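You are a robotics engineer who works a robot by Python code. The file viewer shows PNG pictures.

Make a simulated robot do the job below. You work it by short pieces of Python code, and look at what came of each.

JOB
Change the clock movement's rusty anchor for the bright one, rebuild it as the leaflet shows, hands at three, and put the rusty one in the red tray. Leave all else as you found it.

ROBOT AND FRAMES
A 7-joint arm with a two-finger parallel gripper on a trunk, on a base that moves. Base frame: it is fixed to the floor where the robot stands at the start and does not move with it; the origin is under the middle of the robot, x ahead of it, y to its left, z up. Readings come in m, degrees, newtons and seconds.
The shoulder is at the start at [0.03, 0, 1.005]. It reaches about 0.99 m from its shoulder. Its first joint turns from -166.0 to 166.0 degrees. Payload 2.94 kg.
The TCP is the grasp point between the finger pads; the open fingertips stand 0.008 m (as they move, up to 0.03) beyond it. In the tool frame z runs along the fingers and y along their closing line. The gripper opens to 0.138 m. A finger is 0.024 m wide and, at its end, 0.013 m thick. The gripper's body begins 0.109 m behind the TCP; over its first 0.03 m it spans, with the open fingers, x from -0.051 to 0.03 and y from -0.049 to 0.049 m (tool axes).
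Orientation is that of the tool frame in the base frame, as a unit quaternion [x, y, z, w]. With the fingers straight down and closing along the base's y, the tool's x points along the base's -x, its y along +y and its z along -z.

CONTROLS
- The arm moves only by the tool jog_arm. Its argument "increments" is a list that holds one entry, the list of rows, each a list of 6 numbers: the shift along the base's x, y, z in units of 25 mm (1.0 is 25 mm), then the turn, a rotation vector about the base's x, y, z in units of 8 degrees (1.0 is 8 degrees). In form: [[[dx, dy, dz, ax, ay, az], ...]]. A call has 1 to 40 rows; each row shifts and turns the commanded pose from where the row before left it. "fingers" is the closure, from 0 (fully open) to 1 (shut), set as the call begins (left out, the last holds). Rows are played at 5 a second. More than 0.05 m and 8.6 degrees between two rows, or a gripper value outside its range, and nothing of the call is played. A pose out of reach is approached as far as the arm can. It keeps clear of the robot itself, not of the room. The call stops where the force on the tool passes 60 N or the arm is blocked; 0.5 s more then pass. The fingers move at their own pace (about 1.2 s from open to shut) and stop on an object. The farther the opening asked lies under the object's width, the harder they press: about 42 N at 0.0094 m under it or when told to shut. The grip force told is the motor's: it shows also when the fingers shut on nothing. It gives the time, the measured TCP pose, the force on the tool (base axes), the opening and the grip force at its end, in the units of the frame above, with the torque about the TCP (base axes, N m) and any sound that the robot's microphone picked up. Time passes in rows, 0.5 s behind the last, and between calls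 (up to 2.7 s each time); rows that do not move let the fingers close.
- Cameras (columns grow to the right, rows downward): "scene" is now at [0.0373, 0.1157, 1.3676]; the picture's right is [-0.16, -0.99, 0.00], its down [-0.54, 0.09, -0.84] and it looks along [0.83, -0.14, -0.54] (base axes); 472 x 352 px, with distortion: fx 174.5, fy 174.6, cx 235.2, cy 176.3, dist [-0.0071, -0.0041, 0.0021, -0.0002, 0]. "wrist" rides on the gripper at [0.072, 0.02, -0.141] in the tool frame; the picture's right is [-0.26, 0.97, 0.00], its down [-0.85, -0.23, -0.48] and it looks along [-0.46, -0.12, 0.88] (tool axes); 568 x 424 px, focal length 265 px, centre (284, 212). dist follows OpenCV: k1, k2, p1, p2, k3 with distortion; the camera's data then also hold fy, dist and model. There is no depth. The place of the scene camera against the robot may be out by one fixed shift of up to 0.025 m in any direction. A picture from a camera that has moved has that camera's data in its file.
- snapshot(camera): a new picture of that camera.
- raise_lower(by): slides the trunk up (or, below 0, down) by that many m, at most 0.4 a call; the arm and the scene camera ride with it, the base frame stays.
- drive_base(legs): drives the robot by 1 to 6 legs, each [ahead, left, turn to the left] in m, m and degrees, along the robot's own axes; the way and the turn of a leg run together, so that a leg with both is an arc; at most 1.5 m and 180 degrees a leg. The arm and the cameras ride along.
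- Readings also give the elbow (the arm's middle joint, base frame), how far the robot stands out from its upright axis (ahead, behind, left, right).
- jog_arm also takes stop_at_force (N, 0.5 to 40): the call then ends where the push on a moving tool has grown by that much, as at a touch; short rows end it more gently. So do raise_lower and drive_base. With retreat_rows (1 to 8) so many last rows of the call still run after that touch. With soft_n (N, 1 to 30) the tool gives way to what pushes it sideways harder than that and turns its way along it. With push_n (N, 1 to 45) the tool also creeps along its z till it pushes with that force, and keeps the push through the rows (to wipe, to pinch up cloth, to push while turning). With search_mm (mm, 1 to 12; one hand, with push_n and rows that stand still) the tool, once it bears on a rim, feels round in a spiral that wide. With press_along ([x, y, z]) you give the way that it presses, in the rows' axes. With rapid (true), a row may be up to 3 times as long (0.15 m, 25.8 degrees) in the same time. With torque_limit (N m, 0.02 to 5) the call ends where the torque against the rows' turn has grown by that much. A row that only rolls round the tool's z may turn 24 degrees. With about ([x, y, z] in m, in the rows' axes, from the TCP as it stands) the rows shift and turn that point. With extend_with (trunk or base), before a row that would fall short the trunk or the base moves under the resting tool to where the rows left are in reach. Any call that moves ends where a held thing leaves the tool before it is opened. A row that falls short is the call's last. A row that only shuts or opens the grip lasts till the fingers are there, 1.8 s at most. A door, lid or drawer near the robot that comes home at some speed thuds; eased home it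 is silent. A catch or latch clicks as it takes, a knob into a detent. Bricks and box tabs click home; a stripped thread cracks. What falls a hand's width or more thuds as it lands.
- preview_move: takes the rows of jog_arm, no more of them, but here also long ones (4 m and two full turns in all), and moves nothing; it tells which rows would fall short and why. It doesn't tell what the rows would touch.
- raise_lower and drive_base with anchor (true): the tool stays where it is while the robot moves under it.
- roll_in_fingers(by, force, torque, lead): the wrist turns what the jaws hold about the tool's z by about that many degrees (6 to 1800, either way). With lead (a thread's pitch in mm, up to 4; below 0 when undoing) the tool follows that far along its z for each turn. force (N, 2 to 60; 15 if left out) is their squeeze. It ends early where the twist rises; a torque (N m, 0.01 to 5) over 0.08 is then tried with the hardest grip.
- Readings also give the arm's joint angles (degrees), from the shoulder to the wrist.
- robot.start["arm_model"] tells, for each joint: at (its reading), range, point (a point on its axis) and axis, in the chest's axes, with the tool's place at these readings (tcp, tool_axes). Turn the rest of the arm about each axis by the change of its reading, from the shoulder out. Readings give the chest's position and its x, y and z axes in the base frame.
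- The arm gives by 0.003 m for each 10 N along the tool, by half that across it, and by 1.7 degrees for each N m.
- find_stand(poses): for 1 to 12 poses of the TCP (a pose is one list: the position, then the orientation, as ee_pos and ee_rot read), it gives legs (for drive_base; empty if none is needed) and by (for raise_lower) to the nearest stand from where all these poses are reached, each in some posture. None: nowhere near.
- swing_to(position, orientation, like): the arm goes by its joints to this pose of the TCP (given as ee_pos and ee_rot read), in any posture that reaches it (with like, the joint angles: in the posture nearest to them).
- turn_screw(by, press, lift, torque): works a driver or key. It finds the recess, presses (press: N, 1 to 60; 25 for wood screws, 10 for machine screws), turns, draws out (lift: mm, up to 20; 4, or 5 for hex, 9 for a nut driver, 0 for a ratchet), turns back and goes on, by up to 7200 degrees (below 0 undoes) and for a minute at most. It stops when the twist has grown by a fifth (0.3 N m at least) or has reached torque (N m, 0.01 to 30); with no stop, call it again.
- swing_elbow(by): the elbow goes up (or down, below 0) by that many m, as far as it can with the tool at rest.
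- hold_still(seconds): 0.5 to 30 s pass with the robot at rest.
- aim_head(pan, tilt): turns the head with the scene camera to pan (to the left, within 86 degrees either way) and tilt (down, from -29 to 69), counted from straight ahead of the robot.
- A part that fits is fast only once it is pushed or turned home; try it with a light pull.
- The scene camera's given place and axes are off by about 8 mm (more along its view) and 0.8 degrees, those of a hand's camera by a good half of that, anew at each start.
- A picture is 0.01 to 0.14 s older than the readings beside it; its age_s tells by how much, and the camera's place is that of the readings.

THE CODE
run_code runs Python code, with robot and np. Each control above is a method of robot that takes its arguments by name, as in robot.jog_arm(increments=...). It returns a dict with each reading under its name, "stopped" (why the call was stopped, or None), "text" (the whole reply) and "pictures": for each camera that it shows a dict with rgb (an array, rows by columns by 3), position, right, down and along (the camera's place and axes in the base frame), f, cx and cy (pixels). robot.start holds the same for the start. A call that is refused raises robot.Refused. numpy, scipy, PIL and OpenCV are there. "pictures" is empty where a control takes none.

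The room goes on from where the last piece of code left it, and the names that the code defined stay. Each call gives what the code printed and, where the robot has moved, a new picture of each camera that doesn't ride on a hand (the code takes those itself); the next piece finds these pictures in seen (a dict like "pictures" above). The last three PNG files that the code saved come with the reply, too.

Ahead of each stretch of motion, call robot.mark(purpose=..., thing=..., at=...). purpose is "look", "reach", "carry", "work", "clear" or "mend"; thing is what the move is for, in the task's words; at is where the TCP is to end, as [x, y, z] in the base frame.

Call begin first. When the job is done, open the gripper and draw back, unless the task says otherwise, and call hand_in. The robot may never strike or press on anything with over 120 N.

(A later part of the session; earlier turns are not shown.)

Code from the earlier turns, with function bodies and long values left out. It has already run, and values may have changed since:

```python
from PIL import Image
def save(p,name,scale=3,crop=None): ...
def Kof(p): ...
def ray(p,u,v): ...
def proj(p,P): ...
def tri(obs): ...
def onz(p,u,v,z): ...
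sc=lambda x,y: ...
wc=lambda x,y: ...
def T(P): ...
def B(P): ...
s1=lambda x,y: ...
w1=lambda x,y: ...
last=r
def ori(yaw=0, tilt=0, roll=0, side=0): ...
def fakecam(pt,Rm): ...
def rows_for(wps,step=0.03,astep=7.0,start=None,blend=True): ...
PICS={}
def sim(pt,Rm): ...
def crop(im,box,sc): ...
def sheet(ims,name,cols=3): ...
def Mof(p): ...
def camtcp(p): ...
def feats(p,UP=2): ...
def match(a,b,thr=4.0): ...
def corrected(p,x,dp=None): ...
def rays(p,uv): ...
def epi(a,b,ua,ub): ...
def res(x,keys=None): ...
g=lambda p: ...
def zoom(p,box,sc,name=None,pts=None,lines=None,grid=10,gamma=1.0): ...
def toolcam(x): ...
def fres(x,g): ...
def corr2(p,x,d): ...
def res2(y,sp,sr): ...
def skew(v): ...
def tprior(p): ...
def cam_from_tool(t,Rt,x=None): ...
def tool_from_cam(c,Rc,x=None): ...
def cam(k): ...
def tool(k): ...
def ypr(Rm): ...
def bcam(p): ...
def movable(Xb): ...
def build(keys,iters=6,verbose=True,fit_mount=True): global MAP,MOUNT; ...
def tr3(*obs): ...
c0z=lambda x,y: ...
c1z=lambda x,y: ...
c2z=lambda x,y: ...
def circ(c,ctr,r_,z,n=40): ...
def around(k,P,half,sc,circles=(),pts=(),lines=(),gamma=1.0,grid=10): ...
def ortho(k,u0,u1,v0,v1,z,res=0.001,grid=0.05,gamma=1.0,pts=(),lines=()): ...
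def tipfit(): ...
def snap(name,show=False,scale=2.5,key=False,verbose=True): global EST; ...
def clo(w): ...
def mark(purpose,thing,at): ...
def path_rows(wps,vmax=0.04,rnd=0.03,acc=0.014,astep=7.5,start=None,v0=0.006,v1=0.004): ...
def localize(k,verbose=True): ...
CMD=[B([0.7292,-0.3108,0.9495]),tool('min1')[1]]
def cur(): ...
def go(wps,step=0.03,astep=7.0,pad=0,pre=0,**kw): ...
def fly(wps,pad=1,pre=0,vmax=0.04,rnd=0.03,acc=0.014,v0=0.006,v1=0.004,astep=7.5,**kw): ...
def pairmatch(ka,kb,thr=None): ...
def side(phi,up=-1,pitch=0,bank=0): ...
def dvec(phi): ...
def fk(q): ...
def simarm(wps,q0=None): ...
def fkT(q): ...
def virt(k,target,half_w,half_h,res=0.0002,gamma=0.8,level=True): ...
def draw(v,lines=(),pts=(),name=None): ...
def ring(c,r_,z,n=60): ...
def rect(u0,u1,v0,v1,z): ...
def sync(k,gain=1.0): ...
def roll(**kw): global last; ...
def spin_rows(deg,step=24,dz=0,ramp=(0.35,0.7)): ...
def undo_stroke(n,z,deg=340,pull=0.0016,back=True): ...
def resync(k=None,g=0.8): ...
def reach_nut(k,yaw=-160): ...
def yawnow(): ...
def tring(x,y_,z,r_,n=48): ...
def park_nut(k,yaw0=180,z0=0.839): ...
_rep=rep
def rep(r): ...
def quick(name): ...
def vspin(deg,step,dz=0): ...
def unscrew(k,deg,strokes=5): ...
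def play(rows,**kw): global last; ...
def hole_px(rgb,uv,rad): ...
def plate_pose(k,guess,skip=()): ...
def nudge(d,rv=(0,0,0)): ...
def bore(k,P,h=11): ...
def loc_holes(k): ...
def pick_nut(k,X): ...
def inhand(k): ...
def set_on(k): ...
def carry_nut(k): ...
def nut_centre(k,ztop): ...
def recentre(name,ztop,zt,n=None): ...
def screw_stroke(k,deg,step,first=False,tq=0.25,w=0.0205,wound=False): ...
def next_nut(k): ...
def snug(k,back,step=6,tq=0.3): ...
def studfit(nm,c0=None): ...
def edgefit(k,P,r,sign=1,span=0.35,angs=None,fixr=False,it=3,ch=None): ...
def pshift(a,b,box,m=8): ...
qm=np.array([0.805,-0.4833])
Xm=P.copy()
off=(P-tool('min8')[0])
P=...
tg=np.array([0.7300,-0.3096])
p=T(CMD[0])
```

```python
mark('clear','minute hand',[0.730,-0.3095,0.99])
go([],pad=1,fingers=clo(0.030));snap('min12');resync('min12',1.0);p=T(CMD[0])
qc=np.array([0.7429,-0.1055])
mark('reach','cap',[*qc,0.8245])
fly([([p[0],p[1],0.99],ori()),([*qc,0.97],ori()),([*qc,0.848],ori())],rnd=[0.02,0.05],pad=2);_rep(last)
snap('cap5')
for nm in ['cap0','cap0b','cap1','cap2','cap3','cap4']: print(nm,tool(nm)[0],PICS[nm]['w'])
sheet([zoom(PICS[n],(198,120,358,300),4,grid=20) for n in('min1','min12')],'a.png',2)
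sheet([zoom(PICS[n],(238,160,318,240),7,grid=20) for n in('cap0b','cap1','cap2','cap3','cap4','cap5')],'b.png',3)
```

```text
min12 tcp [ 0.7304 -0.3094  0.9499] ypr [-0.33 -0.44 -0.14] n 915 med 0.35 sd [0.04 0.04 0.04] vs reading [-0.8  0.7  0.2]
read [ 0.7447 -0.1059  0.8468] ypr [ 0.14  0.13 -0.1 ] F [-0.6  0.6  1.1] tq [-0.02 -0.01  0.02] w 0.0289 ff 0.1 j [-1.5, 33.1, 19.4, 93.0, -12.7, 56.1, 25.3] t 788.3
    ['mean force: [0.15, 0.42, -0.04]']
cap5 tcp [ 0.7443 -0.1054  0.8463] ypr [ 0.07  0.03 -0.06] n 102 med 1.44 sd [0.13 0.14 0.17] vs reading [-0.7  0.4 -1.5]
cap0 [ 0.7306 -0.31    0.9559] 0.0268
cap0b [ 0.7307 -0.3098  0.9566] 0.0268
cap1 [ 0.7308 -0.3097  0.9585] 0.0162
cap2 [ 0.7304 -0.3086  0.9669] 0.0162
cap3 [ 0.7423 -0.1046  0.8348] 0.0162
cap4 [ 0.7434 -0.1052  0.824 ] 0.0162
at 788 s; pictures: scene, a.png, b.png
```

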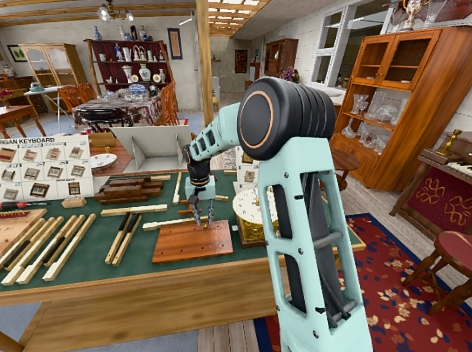

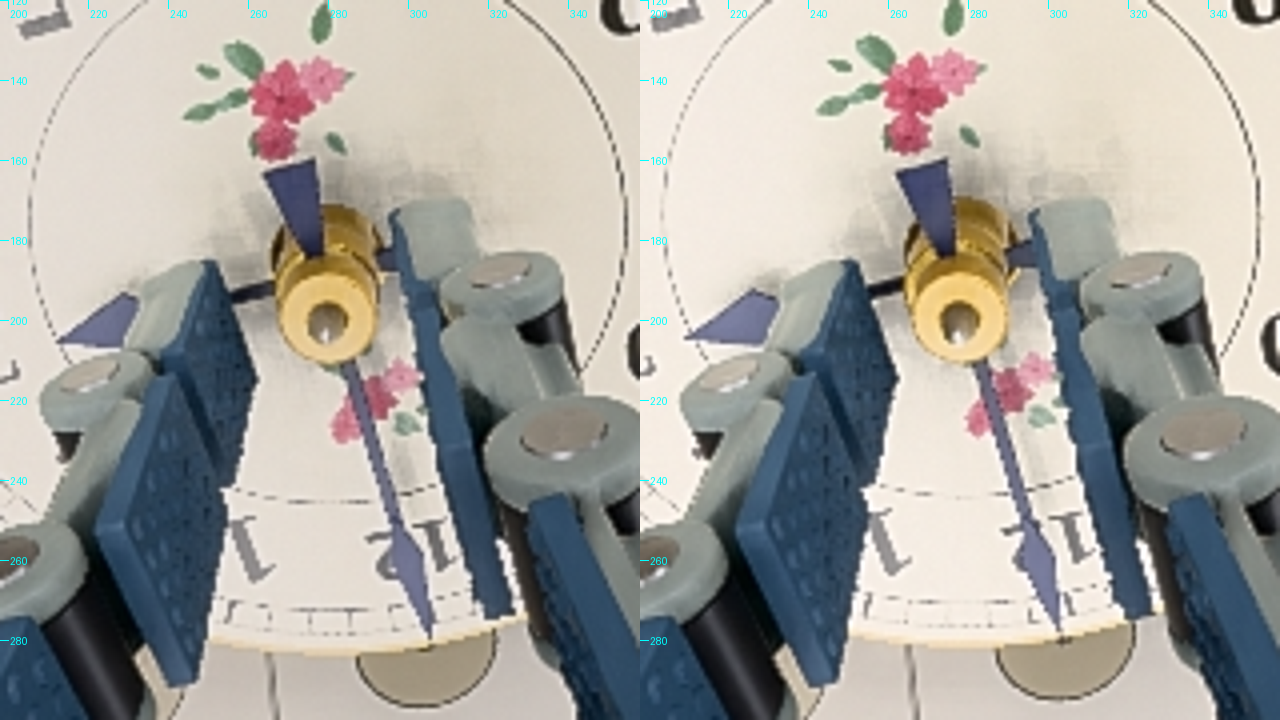

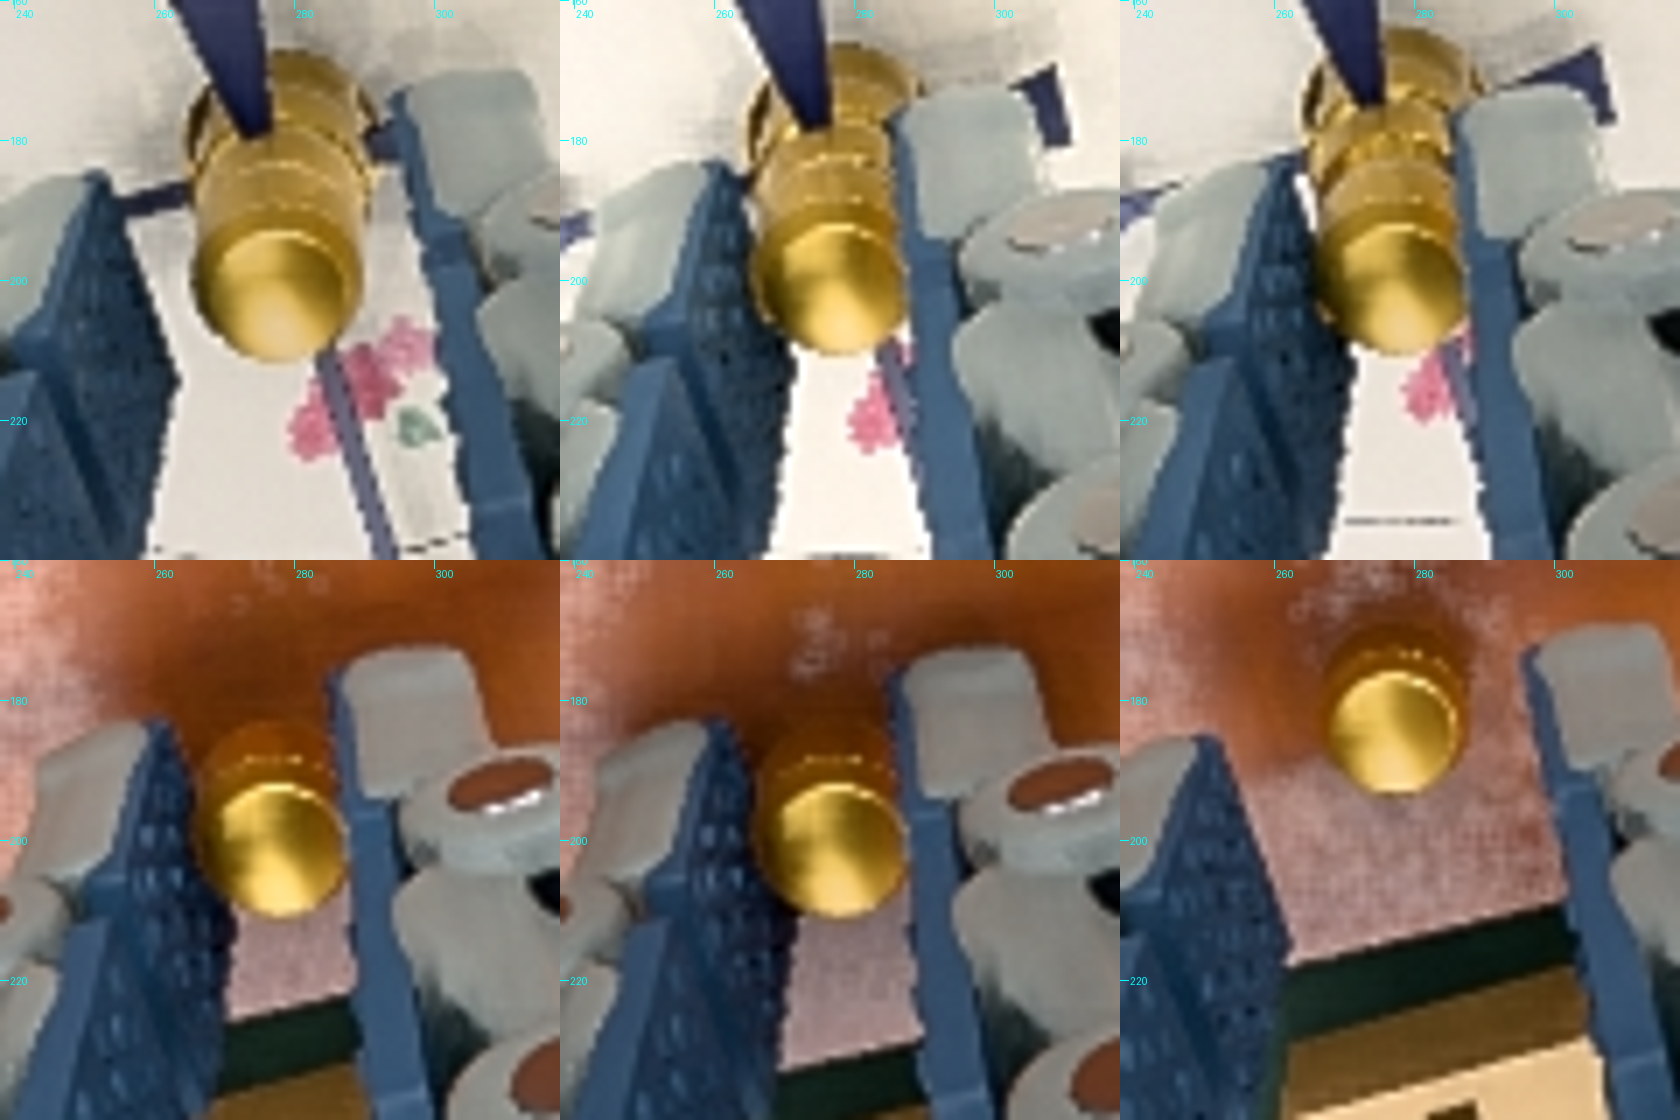

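```python
for nm in('cap4','cap5'):
    P,rr,e=edgefit(nm,[*qc,0.807],0.0064,sign=-1,span=0.25);print(nm,tool(nm)[0],P,rr,e,proj(cam(nm),P),(P-tool(nm)[0])*1000)
Xc=P.copy()
resync('cap5',0.7)
fly([([Xc[0],Xc[1],0.8255],ori())],vmax=0.008,pad=1,stop_at_force=4);_rep(last)
snap('cap6');P,rr,e=edgefit('cap6',[*qc,0.807],0.0064,sign=-1,span=0.25);off=(P-tool('cap6')[0]);print(P,proj(cam('cap6'),P),off*1000)
if np.abs(off[:2]).max()<0.0015 and 0.8243<tool('cap6')[0][2]<0.8268:
    go([],pad=2,fingers=clo(0.007));_rep(last)
    snap('cap7');P,rr,e=edgefit('cap7',[*qc,0.807],0.0064,sign=-1,span=0.25);print(P,rr,proj(cam('cap7'),P),(P-tool('cap7')[0])*1000)
    sheet([zoom(PICS[n],(248,170,308,230),10,grid=20) for n in('cap4','cap7')],'a.png',2)
```

```text
cap4 [ 0.7434 -0.1052  0.824 ] [ 0.7434 -0.1051  0.807 ] 0.0066048440105406754 0.10412877713296236 [[277.9761 201.5172]] [ -0.0613   0.0364 -16.9994]
cap5 [ 0.7443 -0.1054  0.8463] [ 0.7417 -0.1055  0.807 ] 0.0064218436434864525 0.05800732085615903 [[277.4031 184.6909]] [ -2.6571  -0.0572 -39.3245]
read [ 0.7415 -0.1065  0.8238] ypr [ 0.14  0.13 -0.1 ] F [0.1 0.5 0.1] tq [ 0.02 -0.03  0.01] w 0.0289 ff 0.8 j [-1.9, 34.5, 18.8, 94.7, -13.3, 53.1, 25.8] t 789.6
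cap6 tcp [ 0.7412 -0.1056  0.8247] ypr [ 0.07  0.02 -0.11] n 77 med 1.45 sd [0.16 0.16 0.18] vs reading [-0.5  0.1  0.3]
[ 0.7415 -0.1051  0.807 ] [[278.804  201.4141]] [  0.3456   0.4451 -17.7382]
read [ 0.7405 -0.1067  0.8249] ypr [ 0.14 -0.05  0.34] F [ 0.5 -0.9  1.5] tq [ 0.01  0.04 -0.01] w 0.0161 ff 37.5 j [-1.5, 34.3, 19.1, 95.0, -12.9, 52.8, 25.4] t 790.6
    ['mean force: [0.05, -0.15, 0.51]']
cap7 tcp [ 0.7416 -0.1065  0.8253] ypr [ 0.09 -0.13  0.43] n 78 med 1.93 sd [0.17 0.17 0.2 ] vs reading [0.9 0.1 0.3]
[ 0.7418 -0.1057  0.807 ] 0.006379957060801534 [[278.8903 200.7454]] [  0.2133   0.7154 -18.305 ]
at 791 s; pictures: scene, a.png
```

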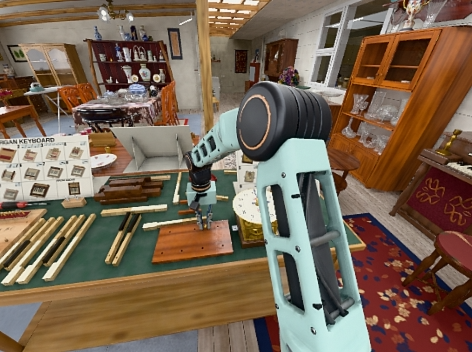

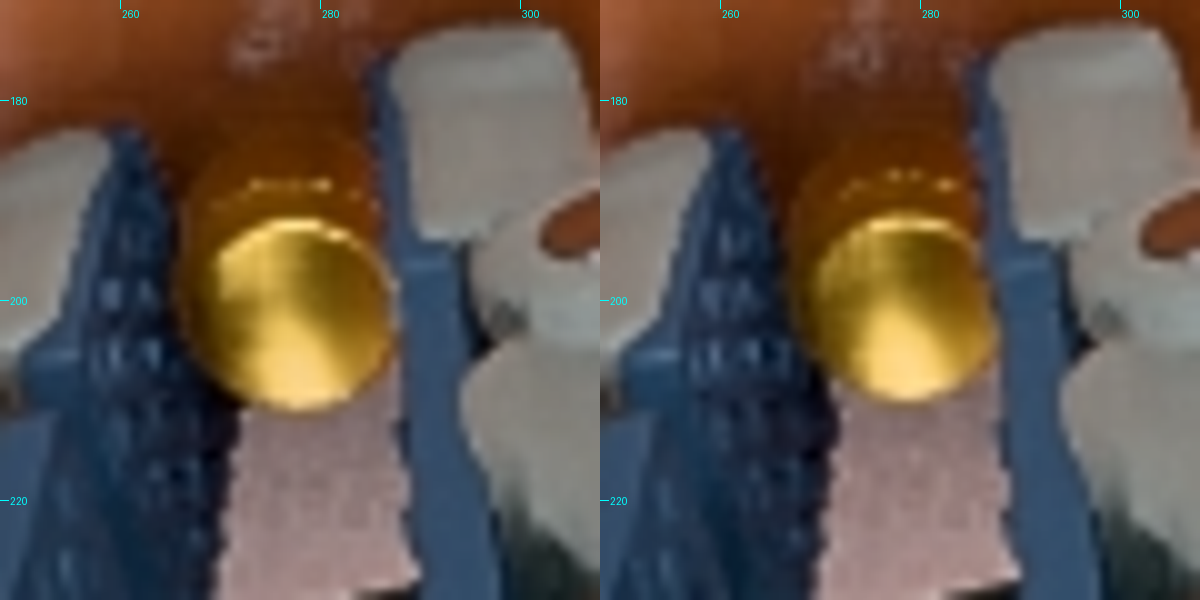

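```python
resync('cap7',1.0);p=T(CMD[0])
tg=np.array([0.7302,-0.3093])
mark('carry','cap',[*tg,0.9598])
fly([([p[0],p[1],0.94],ori()),([0.737,-0.19,0.992],ori()),([*tg,0.992],ori()),([*tg,0.974],ori())],rnd=[0.04,0.03,0.01],pad=2);_rep(last)
snap('cap8')
P,rr,e=edgefit('cap8',tool('cap8')[0]-[0,0,0.0183],0.0064,sign=-1,span=0.25);print(proj(cam('cap8'),P))
sheet([zoom(PICS[n],(238,150,318,230),9,grid=20) for n in('cap2','cap8')],'a.png',2)
```

```text
read [ 0.7289 -0.3089  0.9757] ypr [ 0.02  0.29 -0.42] F [-0.4  0.1  0. ] tq [0.01 0.01 0.03] w 0.0161 ff 36.9 j [18.1, 20.0, 14.4, 89.8, -5.6, 71.0, -2.6] t 793.3
    ['mean force: [-0.04, 0.4, -0.26]']
cap8 tcp [ 0.7285 -0.3087  0.9746] ypr [ 0.09  0.18 -0.42] n 933 med 0.33 sd [0.04 0.05 0.04] vs reading [ 0.2  0.5 -0.8]
[[279.2145 200.3333]]
at 793 s; pictures: scene, a.png
```

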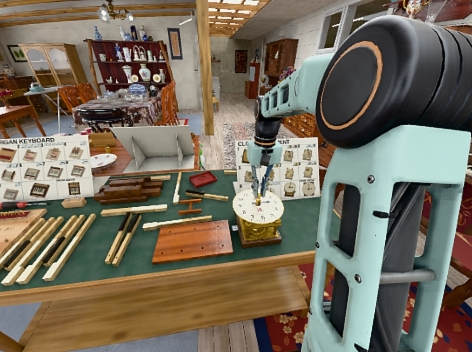

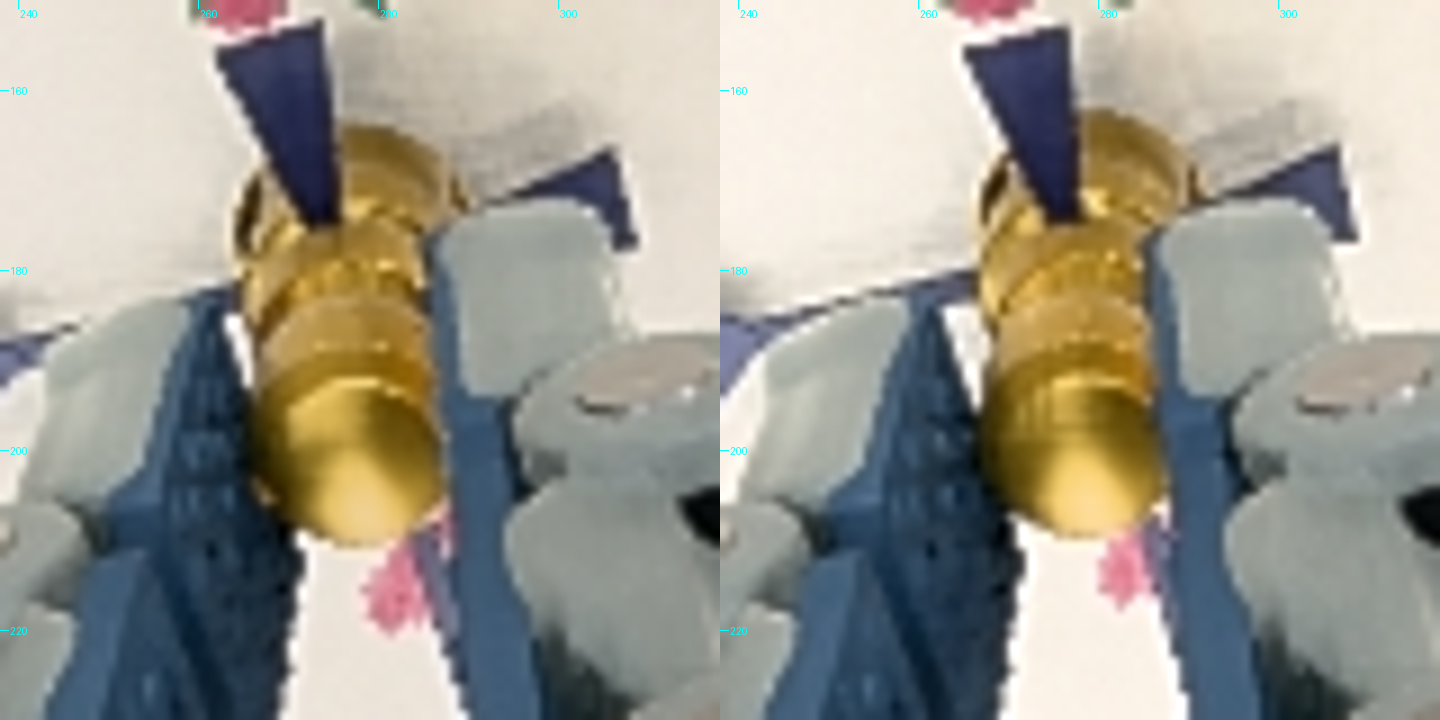

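```python
p=T(CMD[0])
go([([p[0]+0.0011,p[1]-0.0007,0.9715],ori())],step=0.0012,pad=1,stop_at_force=3)
snap('cap9');t=tool('cap9')[0]
if np.abs(t[:2]-[0.7301,-0.3099]).max()<0.0011:
    p=T(CMD[0])
    go([([p[0],p[1],0.958],ori())],step=0.0012,stop_at_force=3);_rep(last)
    snap('cap10')
    sheet([zoom(PICS[n],(238,150,318,230),9,grid=20) for n in('cap1','cap10')],'a.png',2)
```

```text
cap9 tcp [ 0.7294 -0.3099  0.9729] ypr [ 0.08  0.18 -0.39] n 900 med 0.34 sd [0.04 0.05 0.04] vs reading [-0.5  0.2 -0.4]
read [ 0.732  -0.3104  0.96  ] ypr [ 0.02  0.29 -0.42] F [ 0.1 -0.2  0.1] tq [0.01 0.02 0.  ] w 0.0161 ff 37.0 j [18.0, 20.8, 14.2, 91.0, -5.8, 69.1, -2.5] t 797.5
    ["stopped in row 12: the force on the tool changed by as much as was asked; the commanded pose now lies on the row's line, as far along as the tool got"]
read [ 0.732  -0.3104  0.96  ] ypr [ 0.02  0.29 -0.42] F [ 0.1 -0.2  0.1] tq [0.01 0.02 0.  ] w 0.0161 ff 37.0 j [18.0, 20.8, 14.2, 91.0, -5.8, 69.1, -2.5] t 797.5
    ["stopped in row 12: the force on the tool changed by as much as was asked; the commanded pose now lies on the row's line, as far along as the tool got"]
cap10 tcp [ 0.7297 -0.309   0.9608] ypr [ 0.09  0.19 -0.38] n 888 med 0.35 sd [0.04 0.05 0.04] vs reading [-1.2  0.7 -0. ]
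at 797 s; pictures: scene, a.png
```

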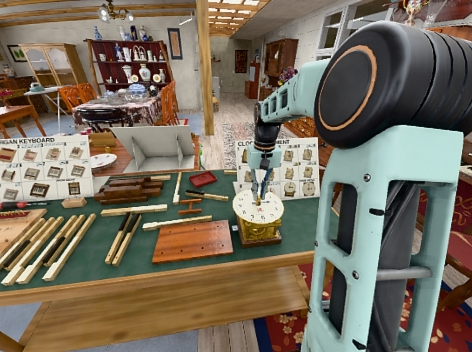

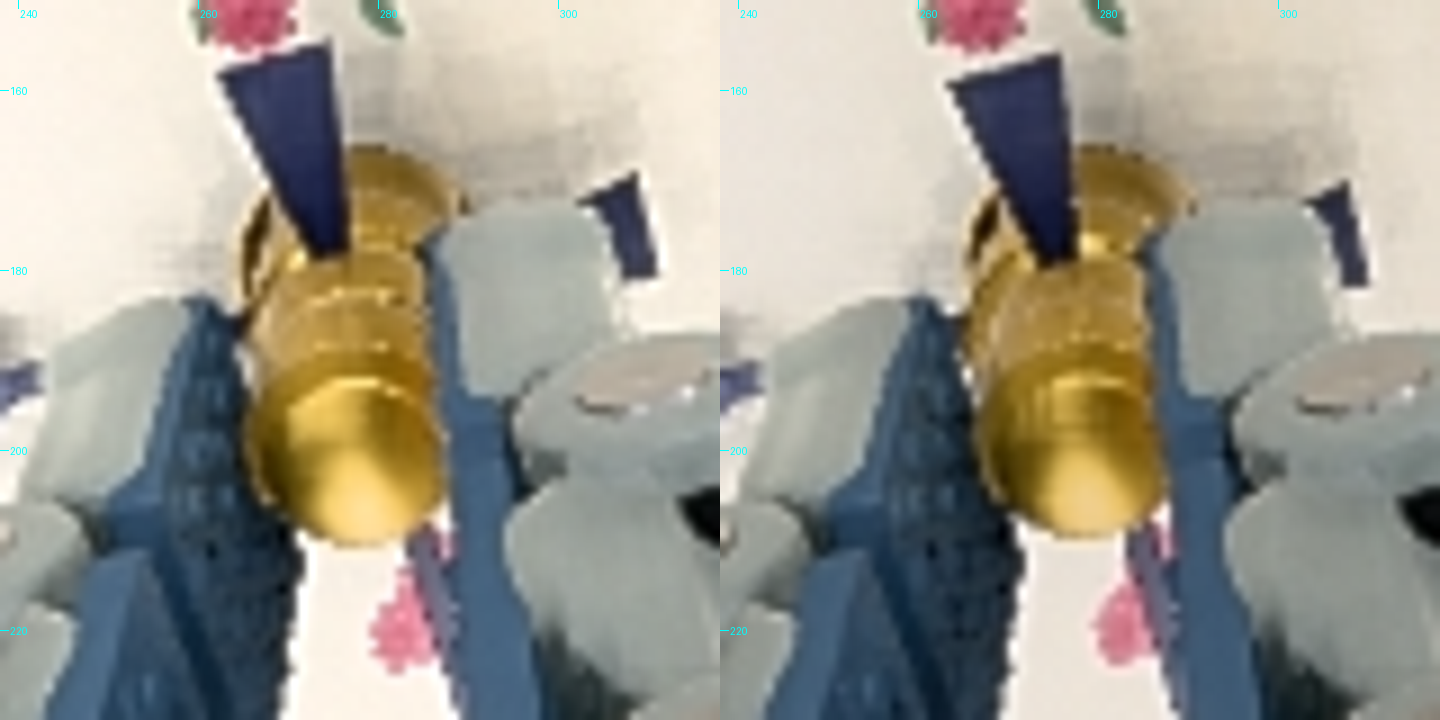

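```python
mark('work','cap',[0.730,-0.3095,0.9595])
p=T(CMD[0])
go([([p[0],p[1],p[2]-0.0065],ori())],step=0.0007,stop_at_force=18,pad=2);print(last['text'])
snap('cap11')
P,rr,e=edgefit('cap11',tool('cap11')[0]-[0,0,0.0183],0.0064,sign=-1,span=0.25);print(proj(cam('cap11'),P))
sheet([zoom(PICS[n],(238,150,318,230),7,grid=20) for n in('cap1','cap10','cap11')],'a.png',3)
```

```text
read [ 0.7325 -0.3104  0.96  ] ypr [ 0.02  0.03 -0.23] F [-1.1  0.2 10.6] tq [ 0.05  0.08 -0.03] w 0.0161 ff 37.6 j [18.0, 20.9, 14.2, 90.9, -5.7, 68.9, -2.5] t 800.0
    ['mean force: [-0.44, 0.12, 10.41]', 'heard: snap']
time: 800.0
ee_pos: [0.7913, -0.0827, 0.96]
ee_rot: [-0.148, 0.989, -0.002, 0.0]
contact_force: [-1.1, -0.1, 10.6]
mean force: [-0.44, 0.12, 10.41]
torque: [0.02, 0.09, -0.03]
grip_width: 0.0161
finger_force: 37.6
joint angles: [18.0, 20.9, 14.2, 90.9, -5.7, 68.9, -2.5]
elbow: [0.4614, -0.1654, 1.3253]
joints allow a turn about the tool's z of: [190.0, -210.0]
trunk travel left (down, up): [-0.222, 0.231]
robot x, y, heading: [0.2719, -0.1787, 17.2]
stands out: [0.572, 0.283, 0.283, 0.283]
chest position: [0.2714, -0.1776, 1.0027]
chest axes: [[0.9552, 0.2961, 0.001], [-0.2961, 0.9552, -0.0001], [-0.001, -0.0002, 1.0]]
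head pan, tilt: [-9.4, 32.9]
heard: snap
cap11 tcp [ 0.7303 -0.3091  0.9607] ypr [ 0.09 -0.01 -0.34] n 844 med 0.35 sd [0.04 0.05 0.04] vs reading [-1.1  1.1  0.6]
[[279.1937 200.3791]]
at 800 s; pictures: scene, a.png
```

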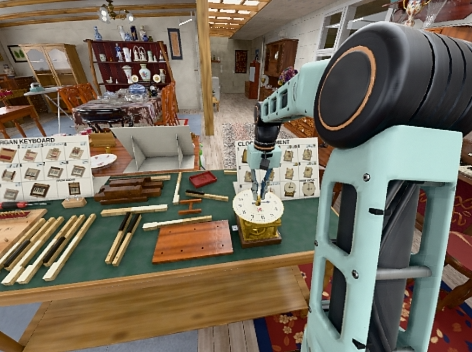

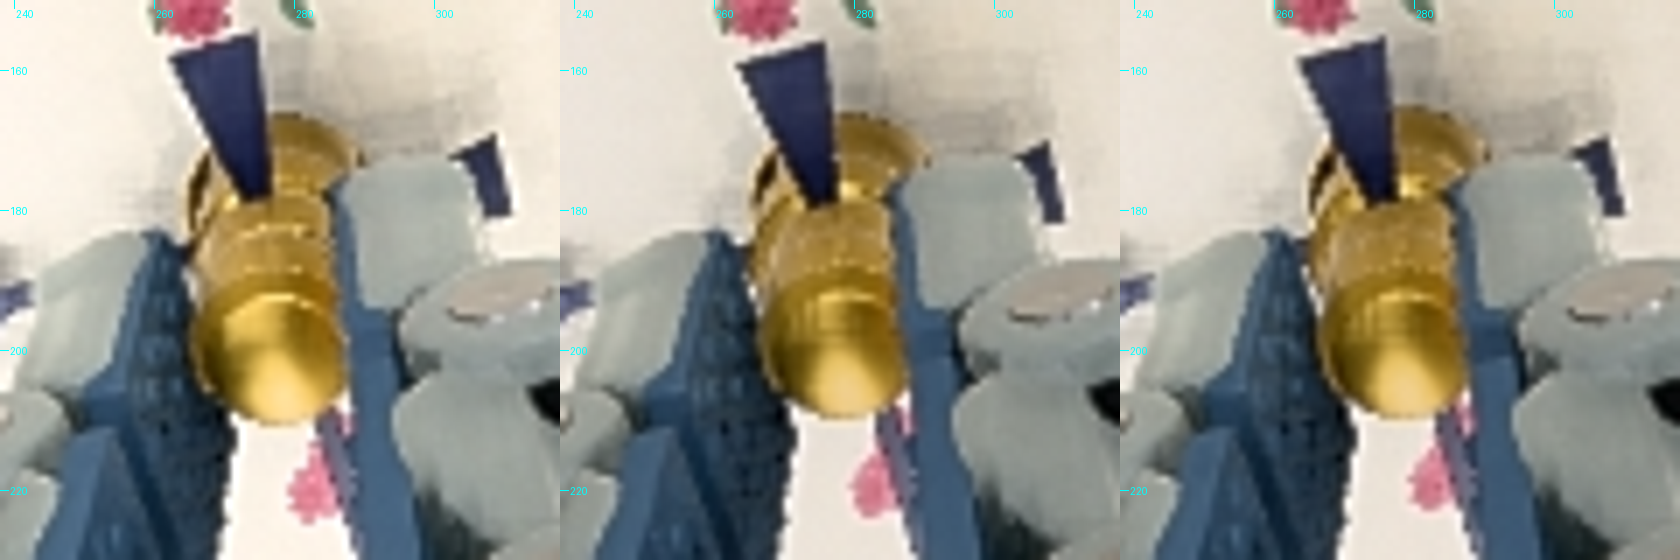

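```python
p=T(CMD[0])
go([([p[0],p[1],p[2]+0.0078],ori())],step=0.002,pad=3);print(last['text'])
snap('cap12')
sheet([zoom(PICS[n],(238,150,318,230),7,grid=20) for n in('cap1','cap11','cap12')],'a.png',3)
```

```text
time: 801.5
ee_pos: [0.7886, -0.0818, 0.9609]
ee_rot: [-0.149, 0.989, -0.003, -0.001]
contact_force: [-0.9, -0.9, -3.6]
mean force: [0.09, 0.03, -3.72]
torque: [0.06, 0.01, 0.02]
grip_width: 0.0161
finger_force: 37.2
joint angles: [18.0, 20.8, 14.2, 90.8, -5.7, 69.3, -2.5]
elbow: [0.4613, -0.1634, 1.3285]
joints allow a turn about the tool's z of: [190.0, -210.0]
trunk travel left (down, up): [-0.222, 0.231]
robot x, y, heading: [0.2719, -0.1787, 17.2]
stands out: [0.573, 0.283, 0.283, 0.283]
chest position: [0.2723, -0.1777, 1.0016]
chest axes: [[0.9552, 0.2961, -0.0003], [-0.2961, 0.9552, 0.0], [0.0003, 0.0, 1.0]]
head pan, tilt: [-9.4, 32.9]
cap12 tcp [ 0.7302 -0.3089  0.9618] ypr [ 0.08  0.21 -0.33] n 862 med 0.34 sd [0.04 0.05 0.04] vs reading [-0.1 -0.3 -0. ]
at 802 s; pictures: scene, a.png
```

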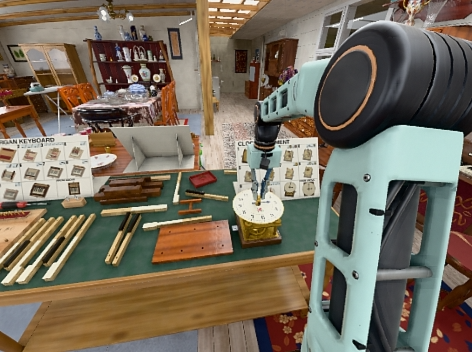

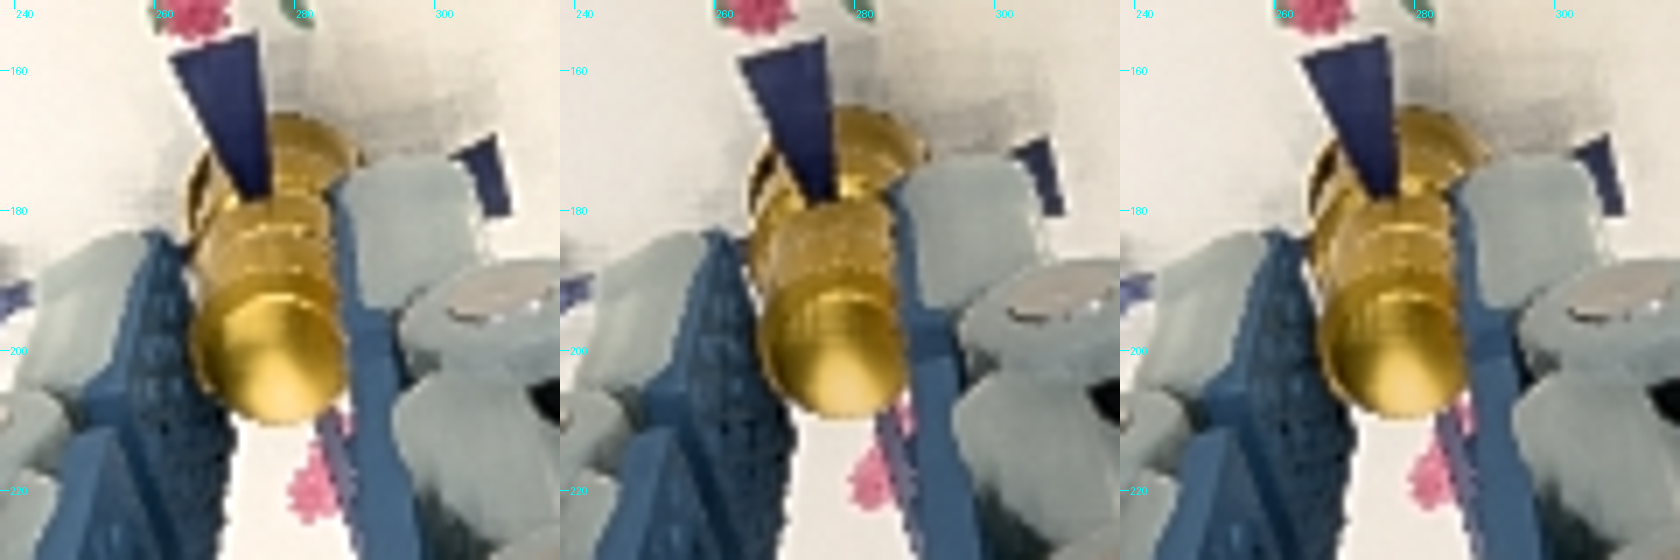

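```python
END=np.array([0.64,-0.29,1.08])
mark('clear','cap',END)
go([],pad=1,fingers=clo(0.040));snap('fin0');resync('fin0',1.0);p=T(CMD[0])
fly([([p[0],p[1],1.03],ori()),(END,ori())],rnd=0.03,pad=2,fingers=0.0);_rep(last)
snap('fin1')
sheet([zoom(PICS[n],(198,120,358,300),4,grid=20) for n in('cap0b','fin0')],'a.png',2)
zoom(PICS['fin1'],(0,0,568,424),2.6,'b.png',grid=100);
ortho('fin1',0.62,0.84,-0.42,-0.20,0.9055,res=0.00025,grid=0).save('c.png')
```

```text
fin0 tcp [ 0.7308 -0.3091  0.9637] ypr [ 0.08  0.17 -0.33] n 914 med 0.32 sd [0.04 0.04 0.04] vs reading [-0.2  0.9  0.5]
read [ 0.6374 -0.2915  1.0787] ypr [ 0.14 -0.13  0.1 ] F [ 0.5 -0.5 -1.1] tq [ 0.02  0.04 -0.03] w 0.1381 ff 0.1 j [19.6, 2.6, 14.0, 94.5, -0.5, 82.8, -5.4] t 804.2
    ['mean force: [-0.04, -0.48, 0.43]']
fin1 tcp [ 0.6387 -0.2905  1.0795] ypr [ 0.05 -0.15  0.07] n 714 med 0.29 sd [0.11 0.12 0.09] vs reading [0.2 0.7 0.2]
at 804 s; pictures: scene, a.png, b.png, c.png
```

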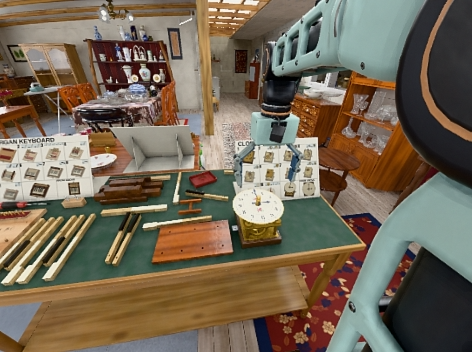

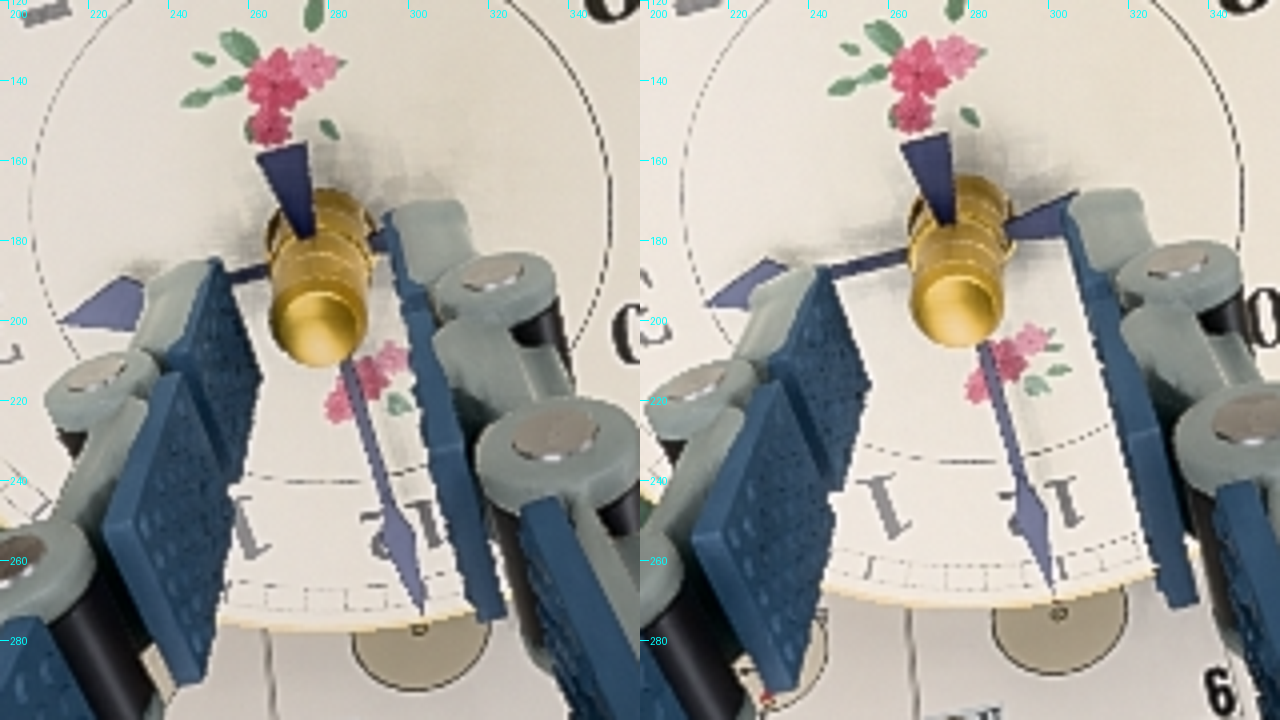

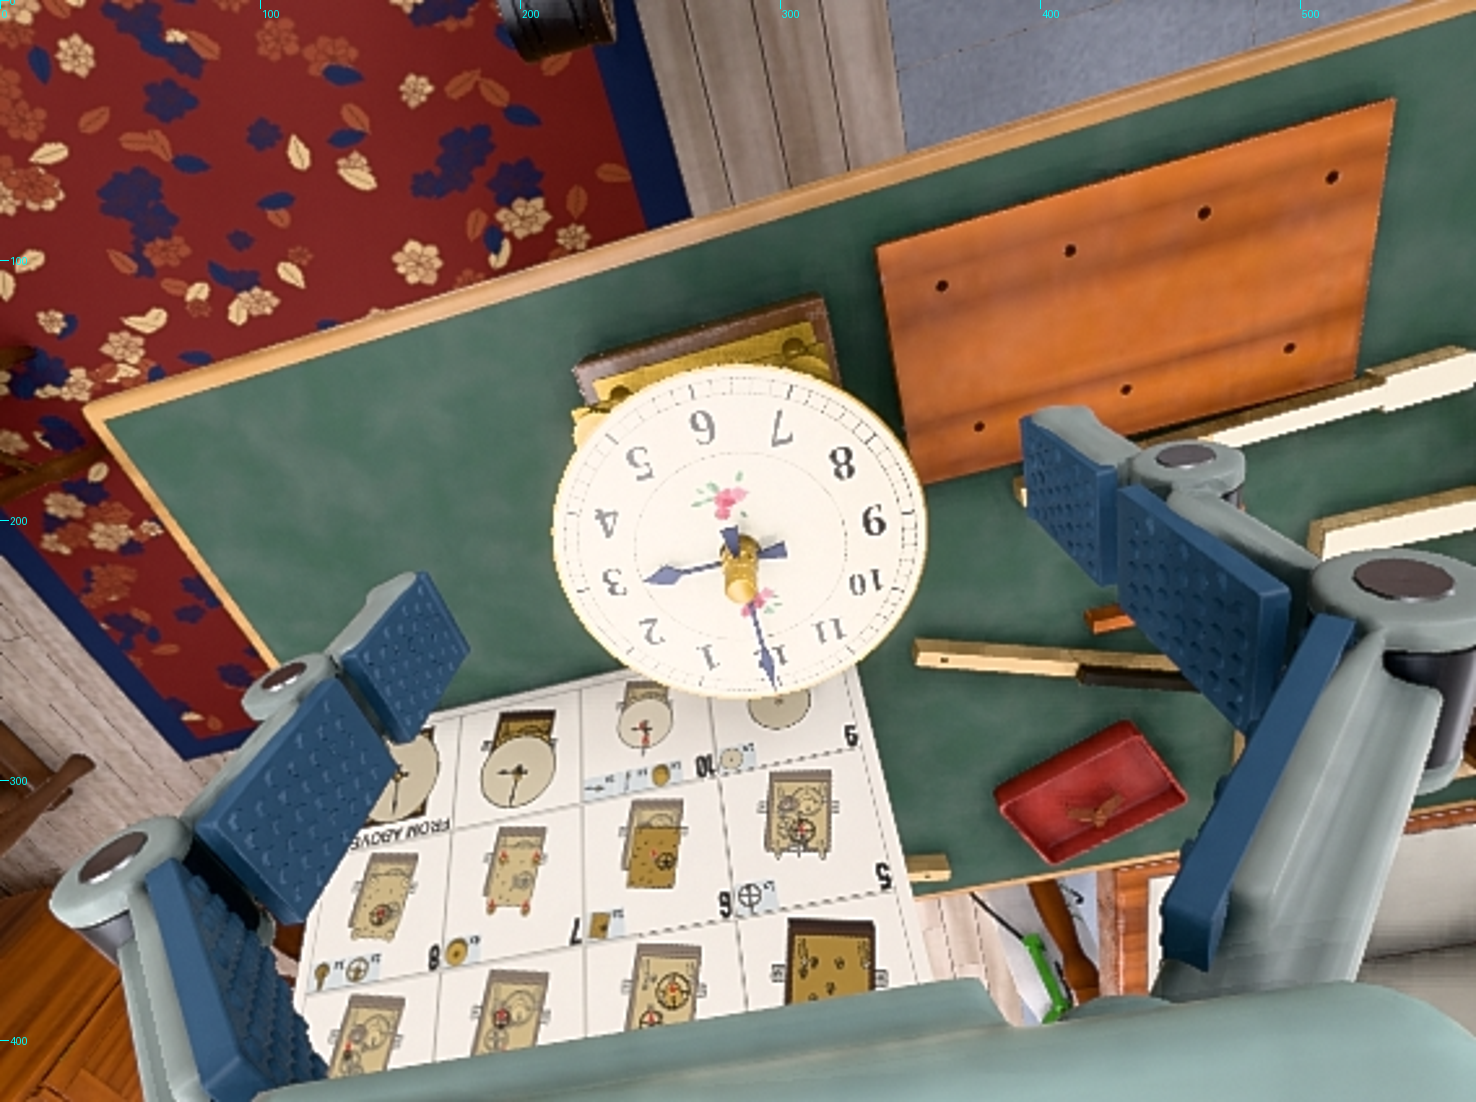

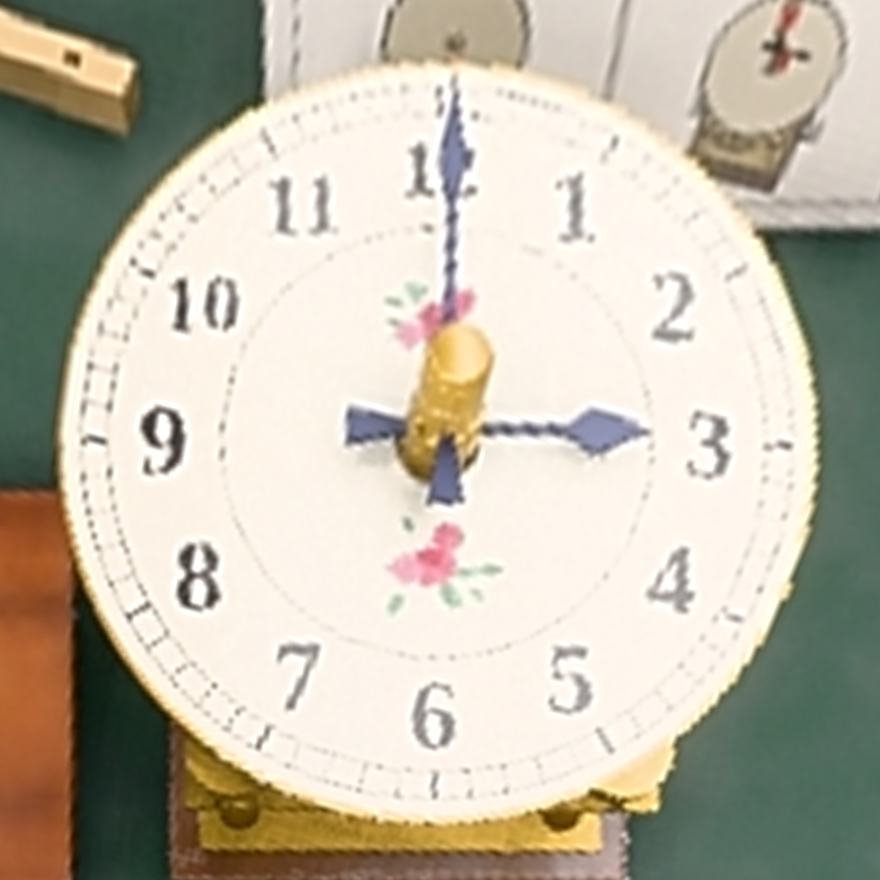

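```python
p=dict(robot.snapshot(camera='scene')['pictures']['scene'])
a=Image.fromarray(np.asarray(robot.start['pictures']['scene']['rgb']).astype(np.uint8)).resize((885,660),Image.BICUBIC)
b=Image.fromarray(np.asarray(p['rgb']).astype(np.uint8)).resize((885,660),Image.BICUBIC)
sheet([a,b],'a.png',2)
ims=[]
for nm in ['w0','w1','c1','c2','fin1']:
    try:
        print(nm,tool(nm)[0]);ims.append(ortho(nm,0.56,1.2,-0.7,0.3,0.785,res=0.0017,grid=0.1))
    except Exception as e: print(nm,e)
sheet(ims,'b.png',3)
```

```text
w0 [0.4222 0.0946 1.0314]
w1 [ 0.585  -0.034   1.0314]
c1 [ 0.7598 -0.4201  1.0218]
c2 [ 0.727  -0.3114  1.022 ]
fin1 [ 0.6387 -0.2905  1.0795]
at 804 s; pictures: a.png, b.png
```

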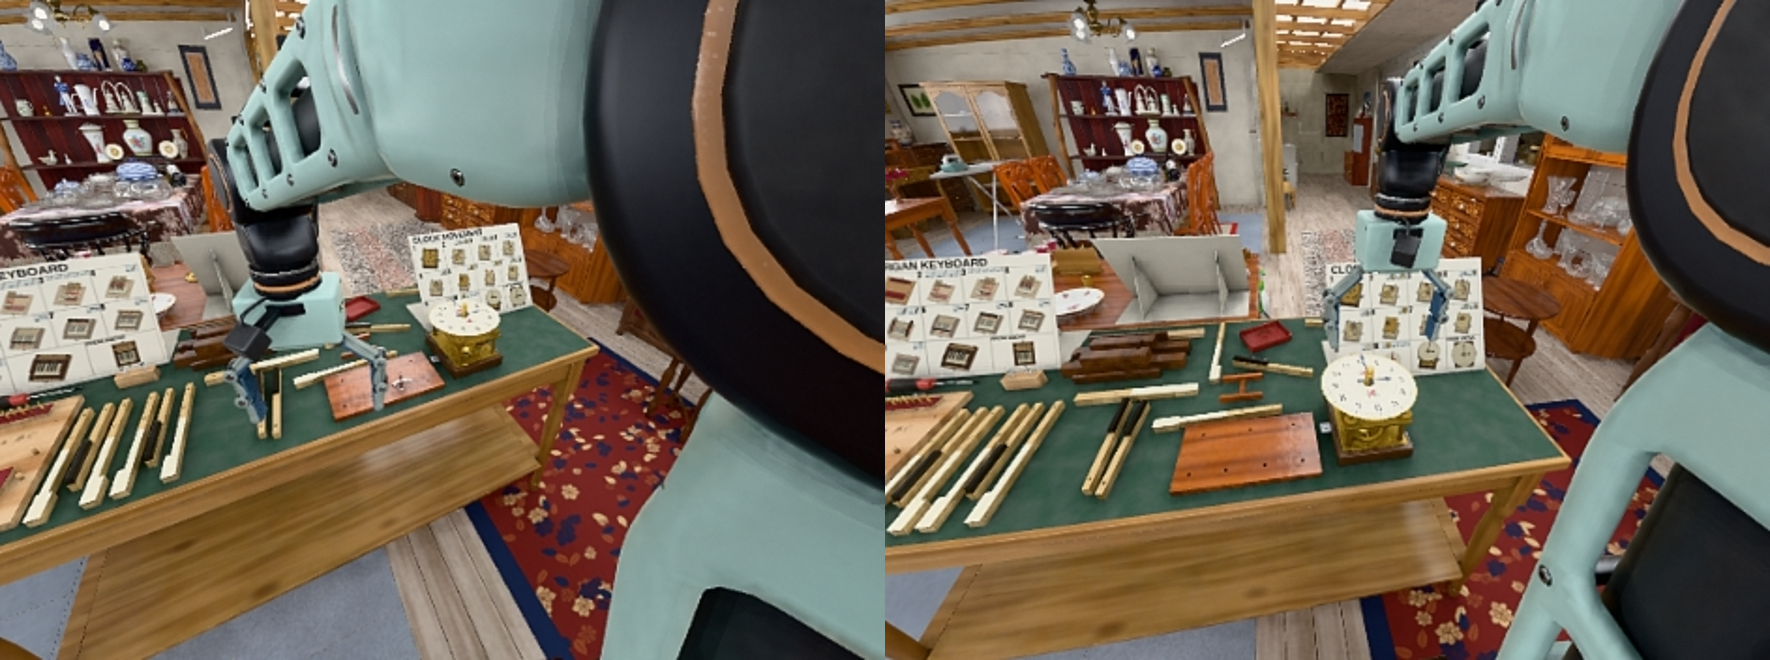

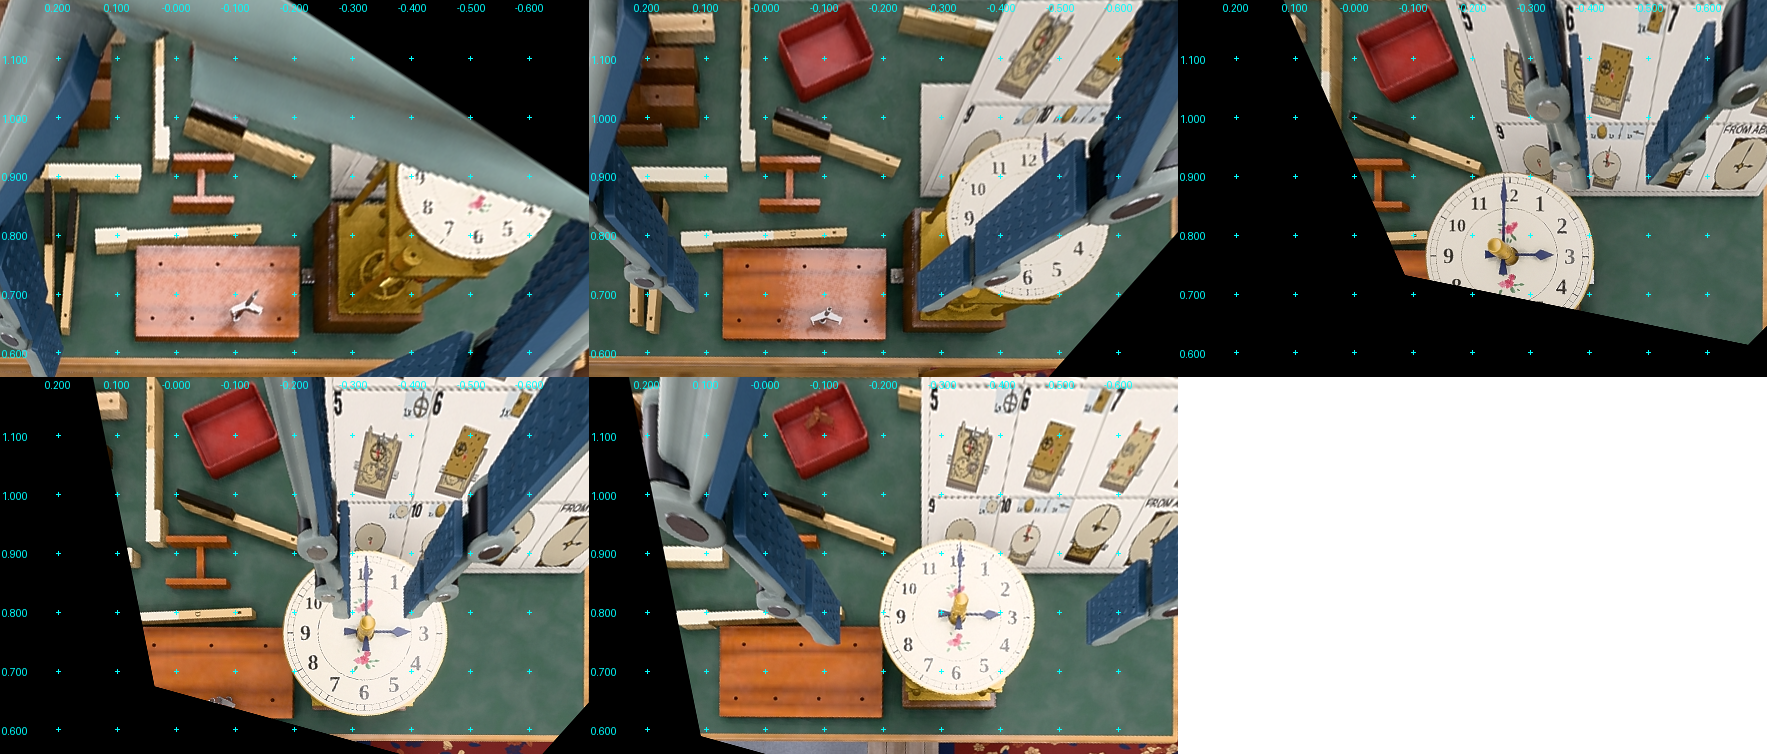

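Request:
hand_in()

```text
Handed in.
```

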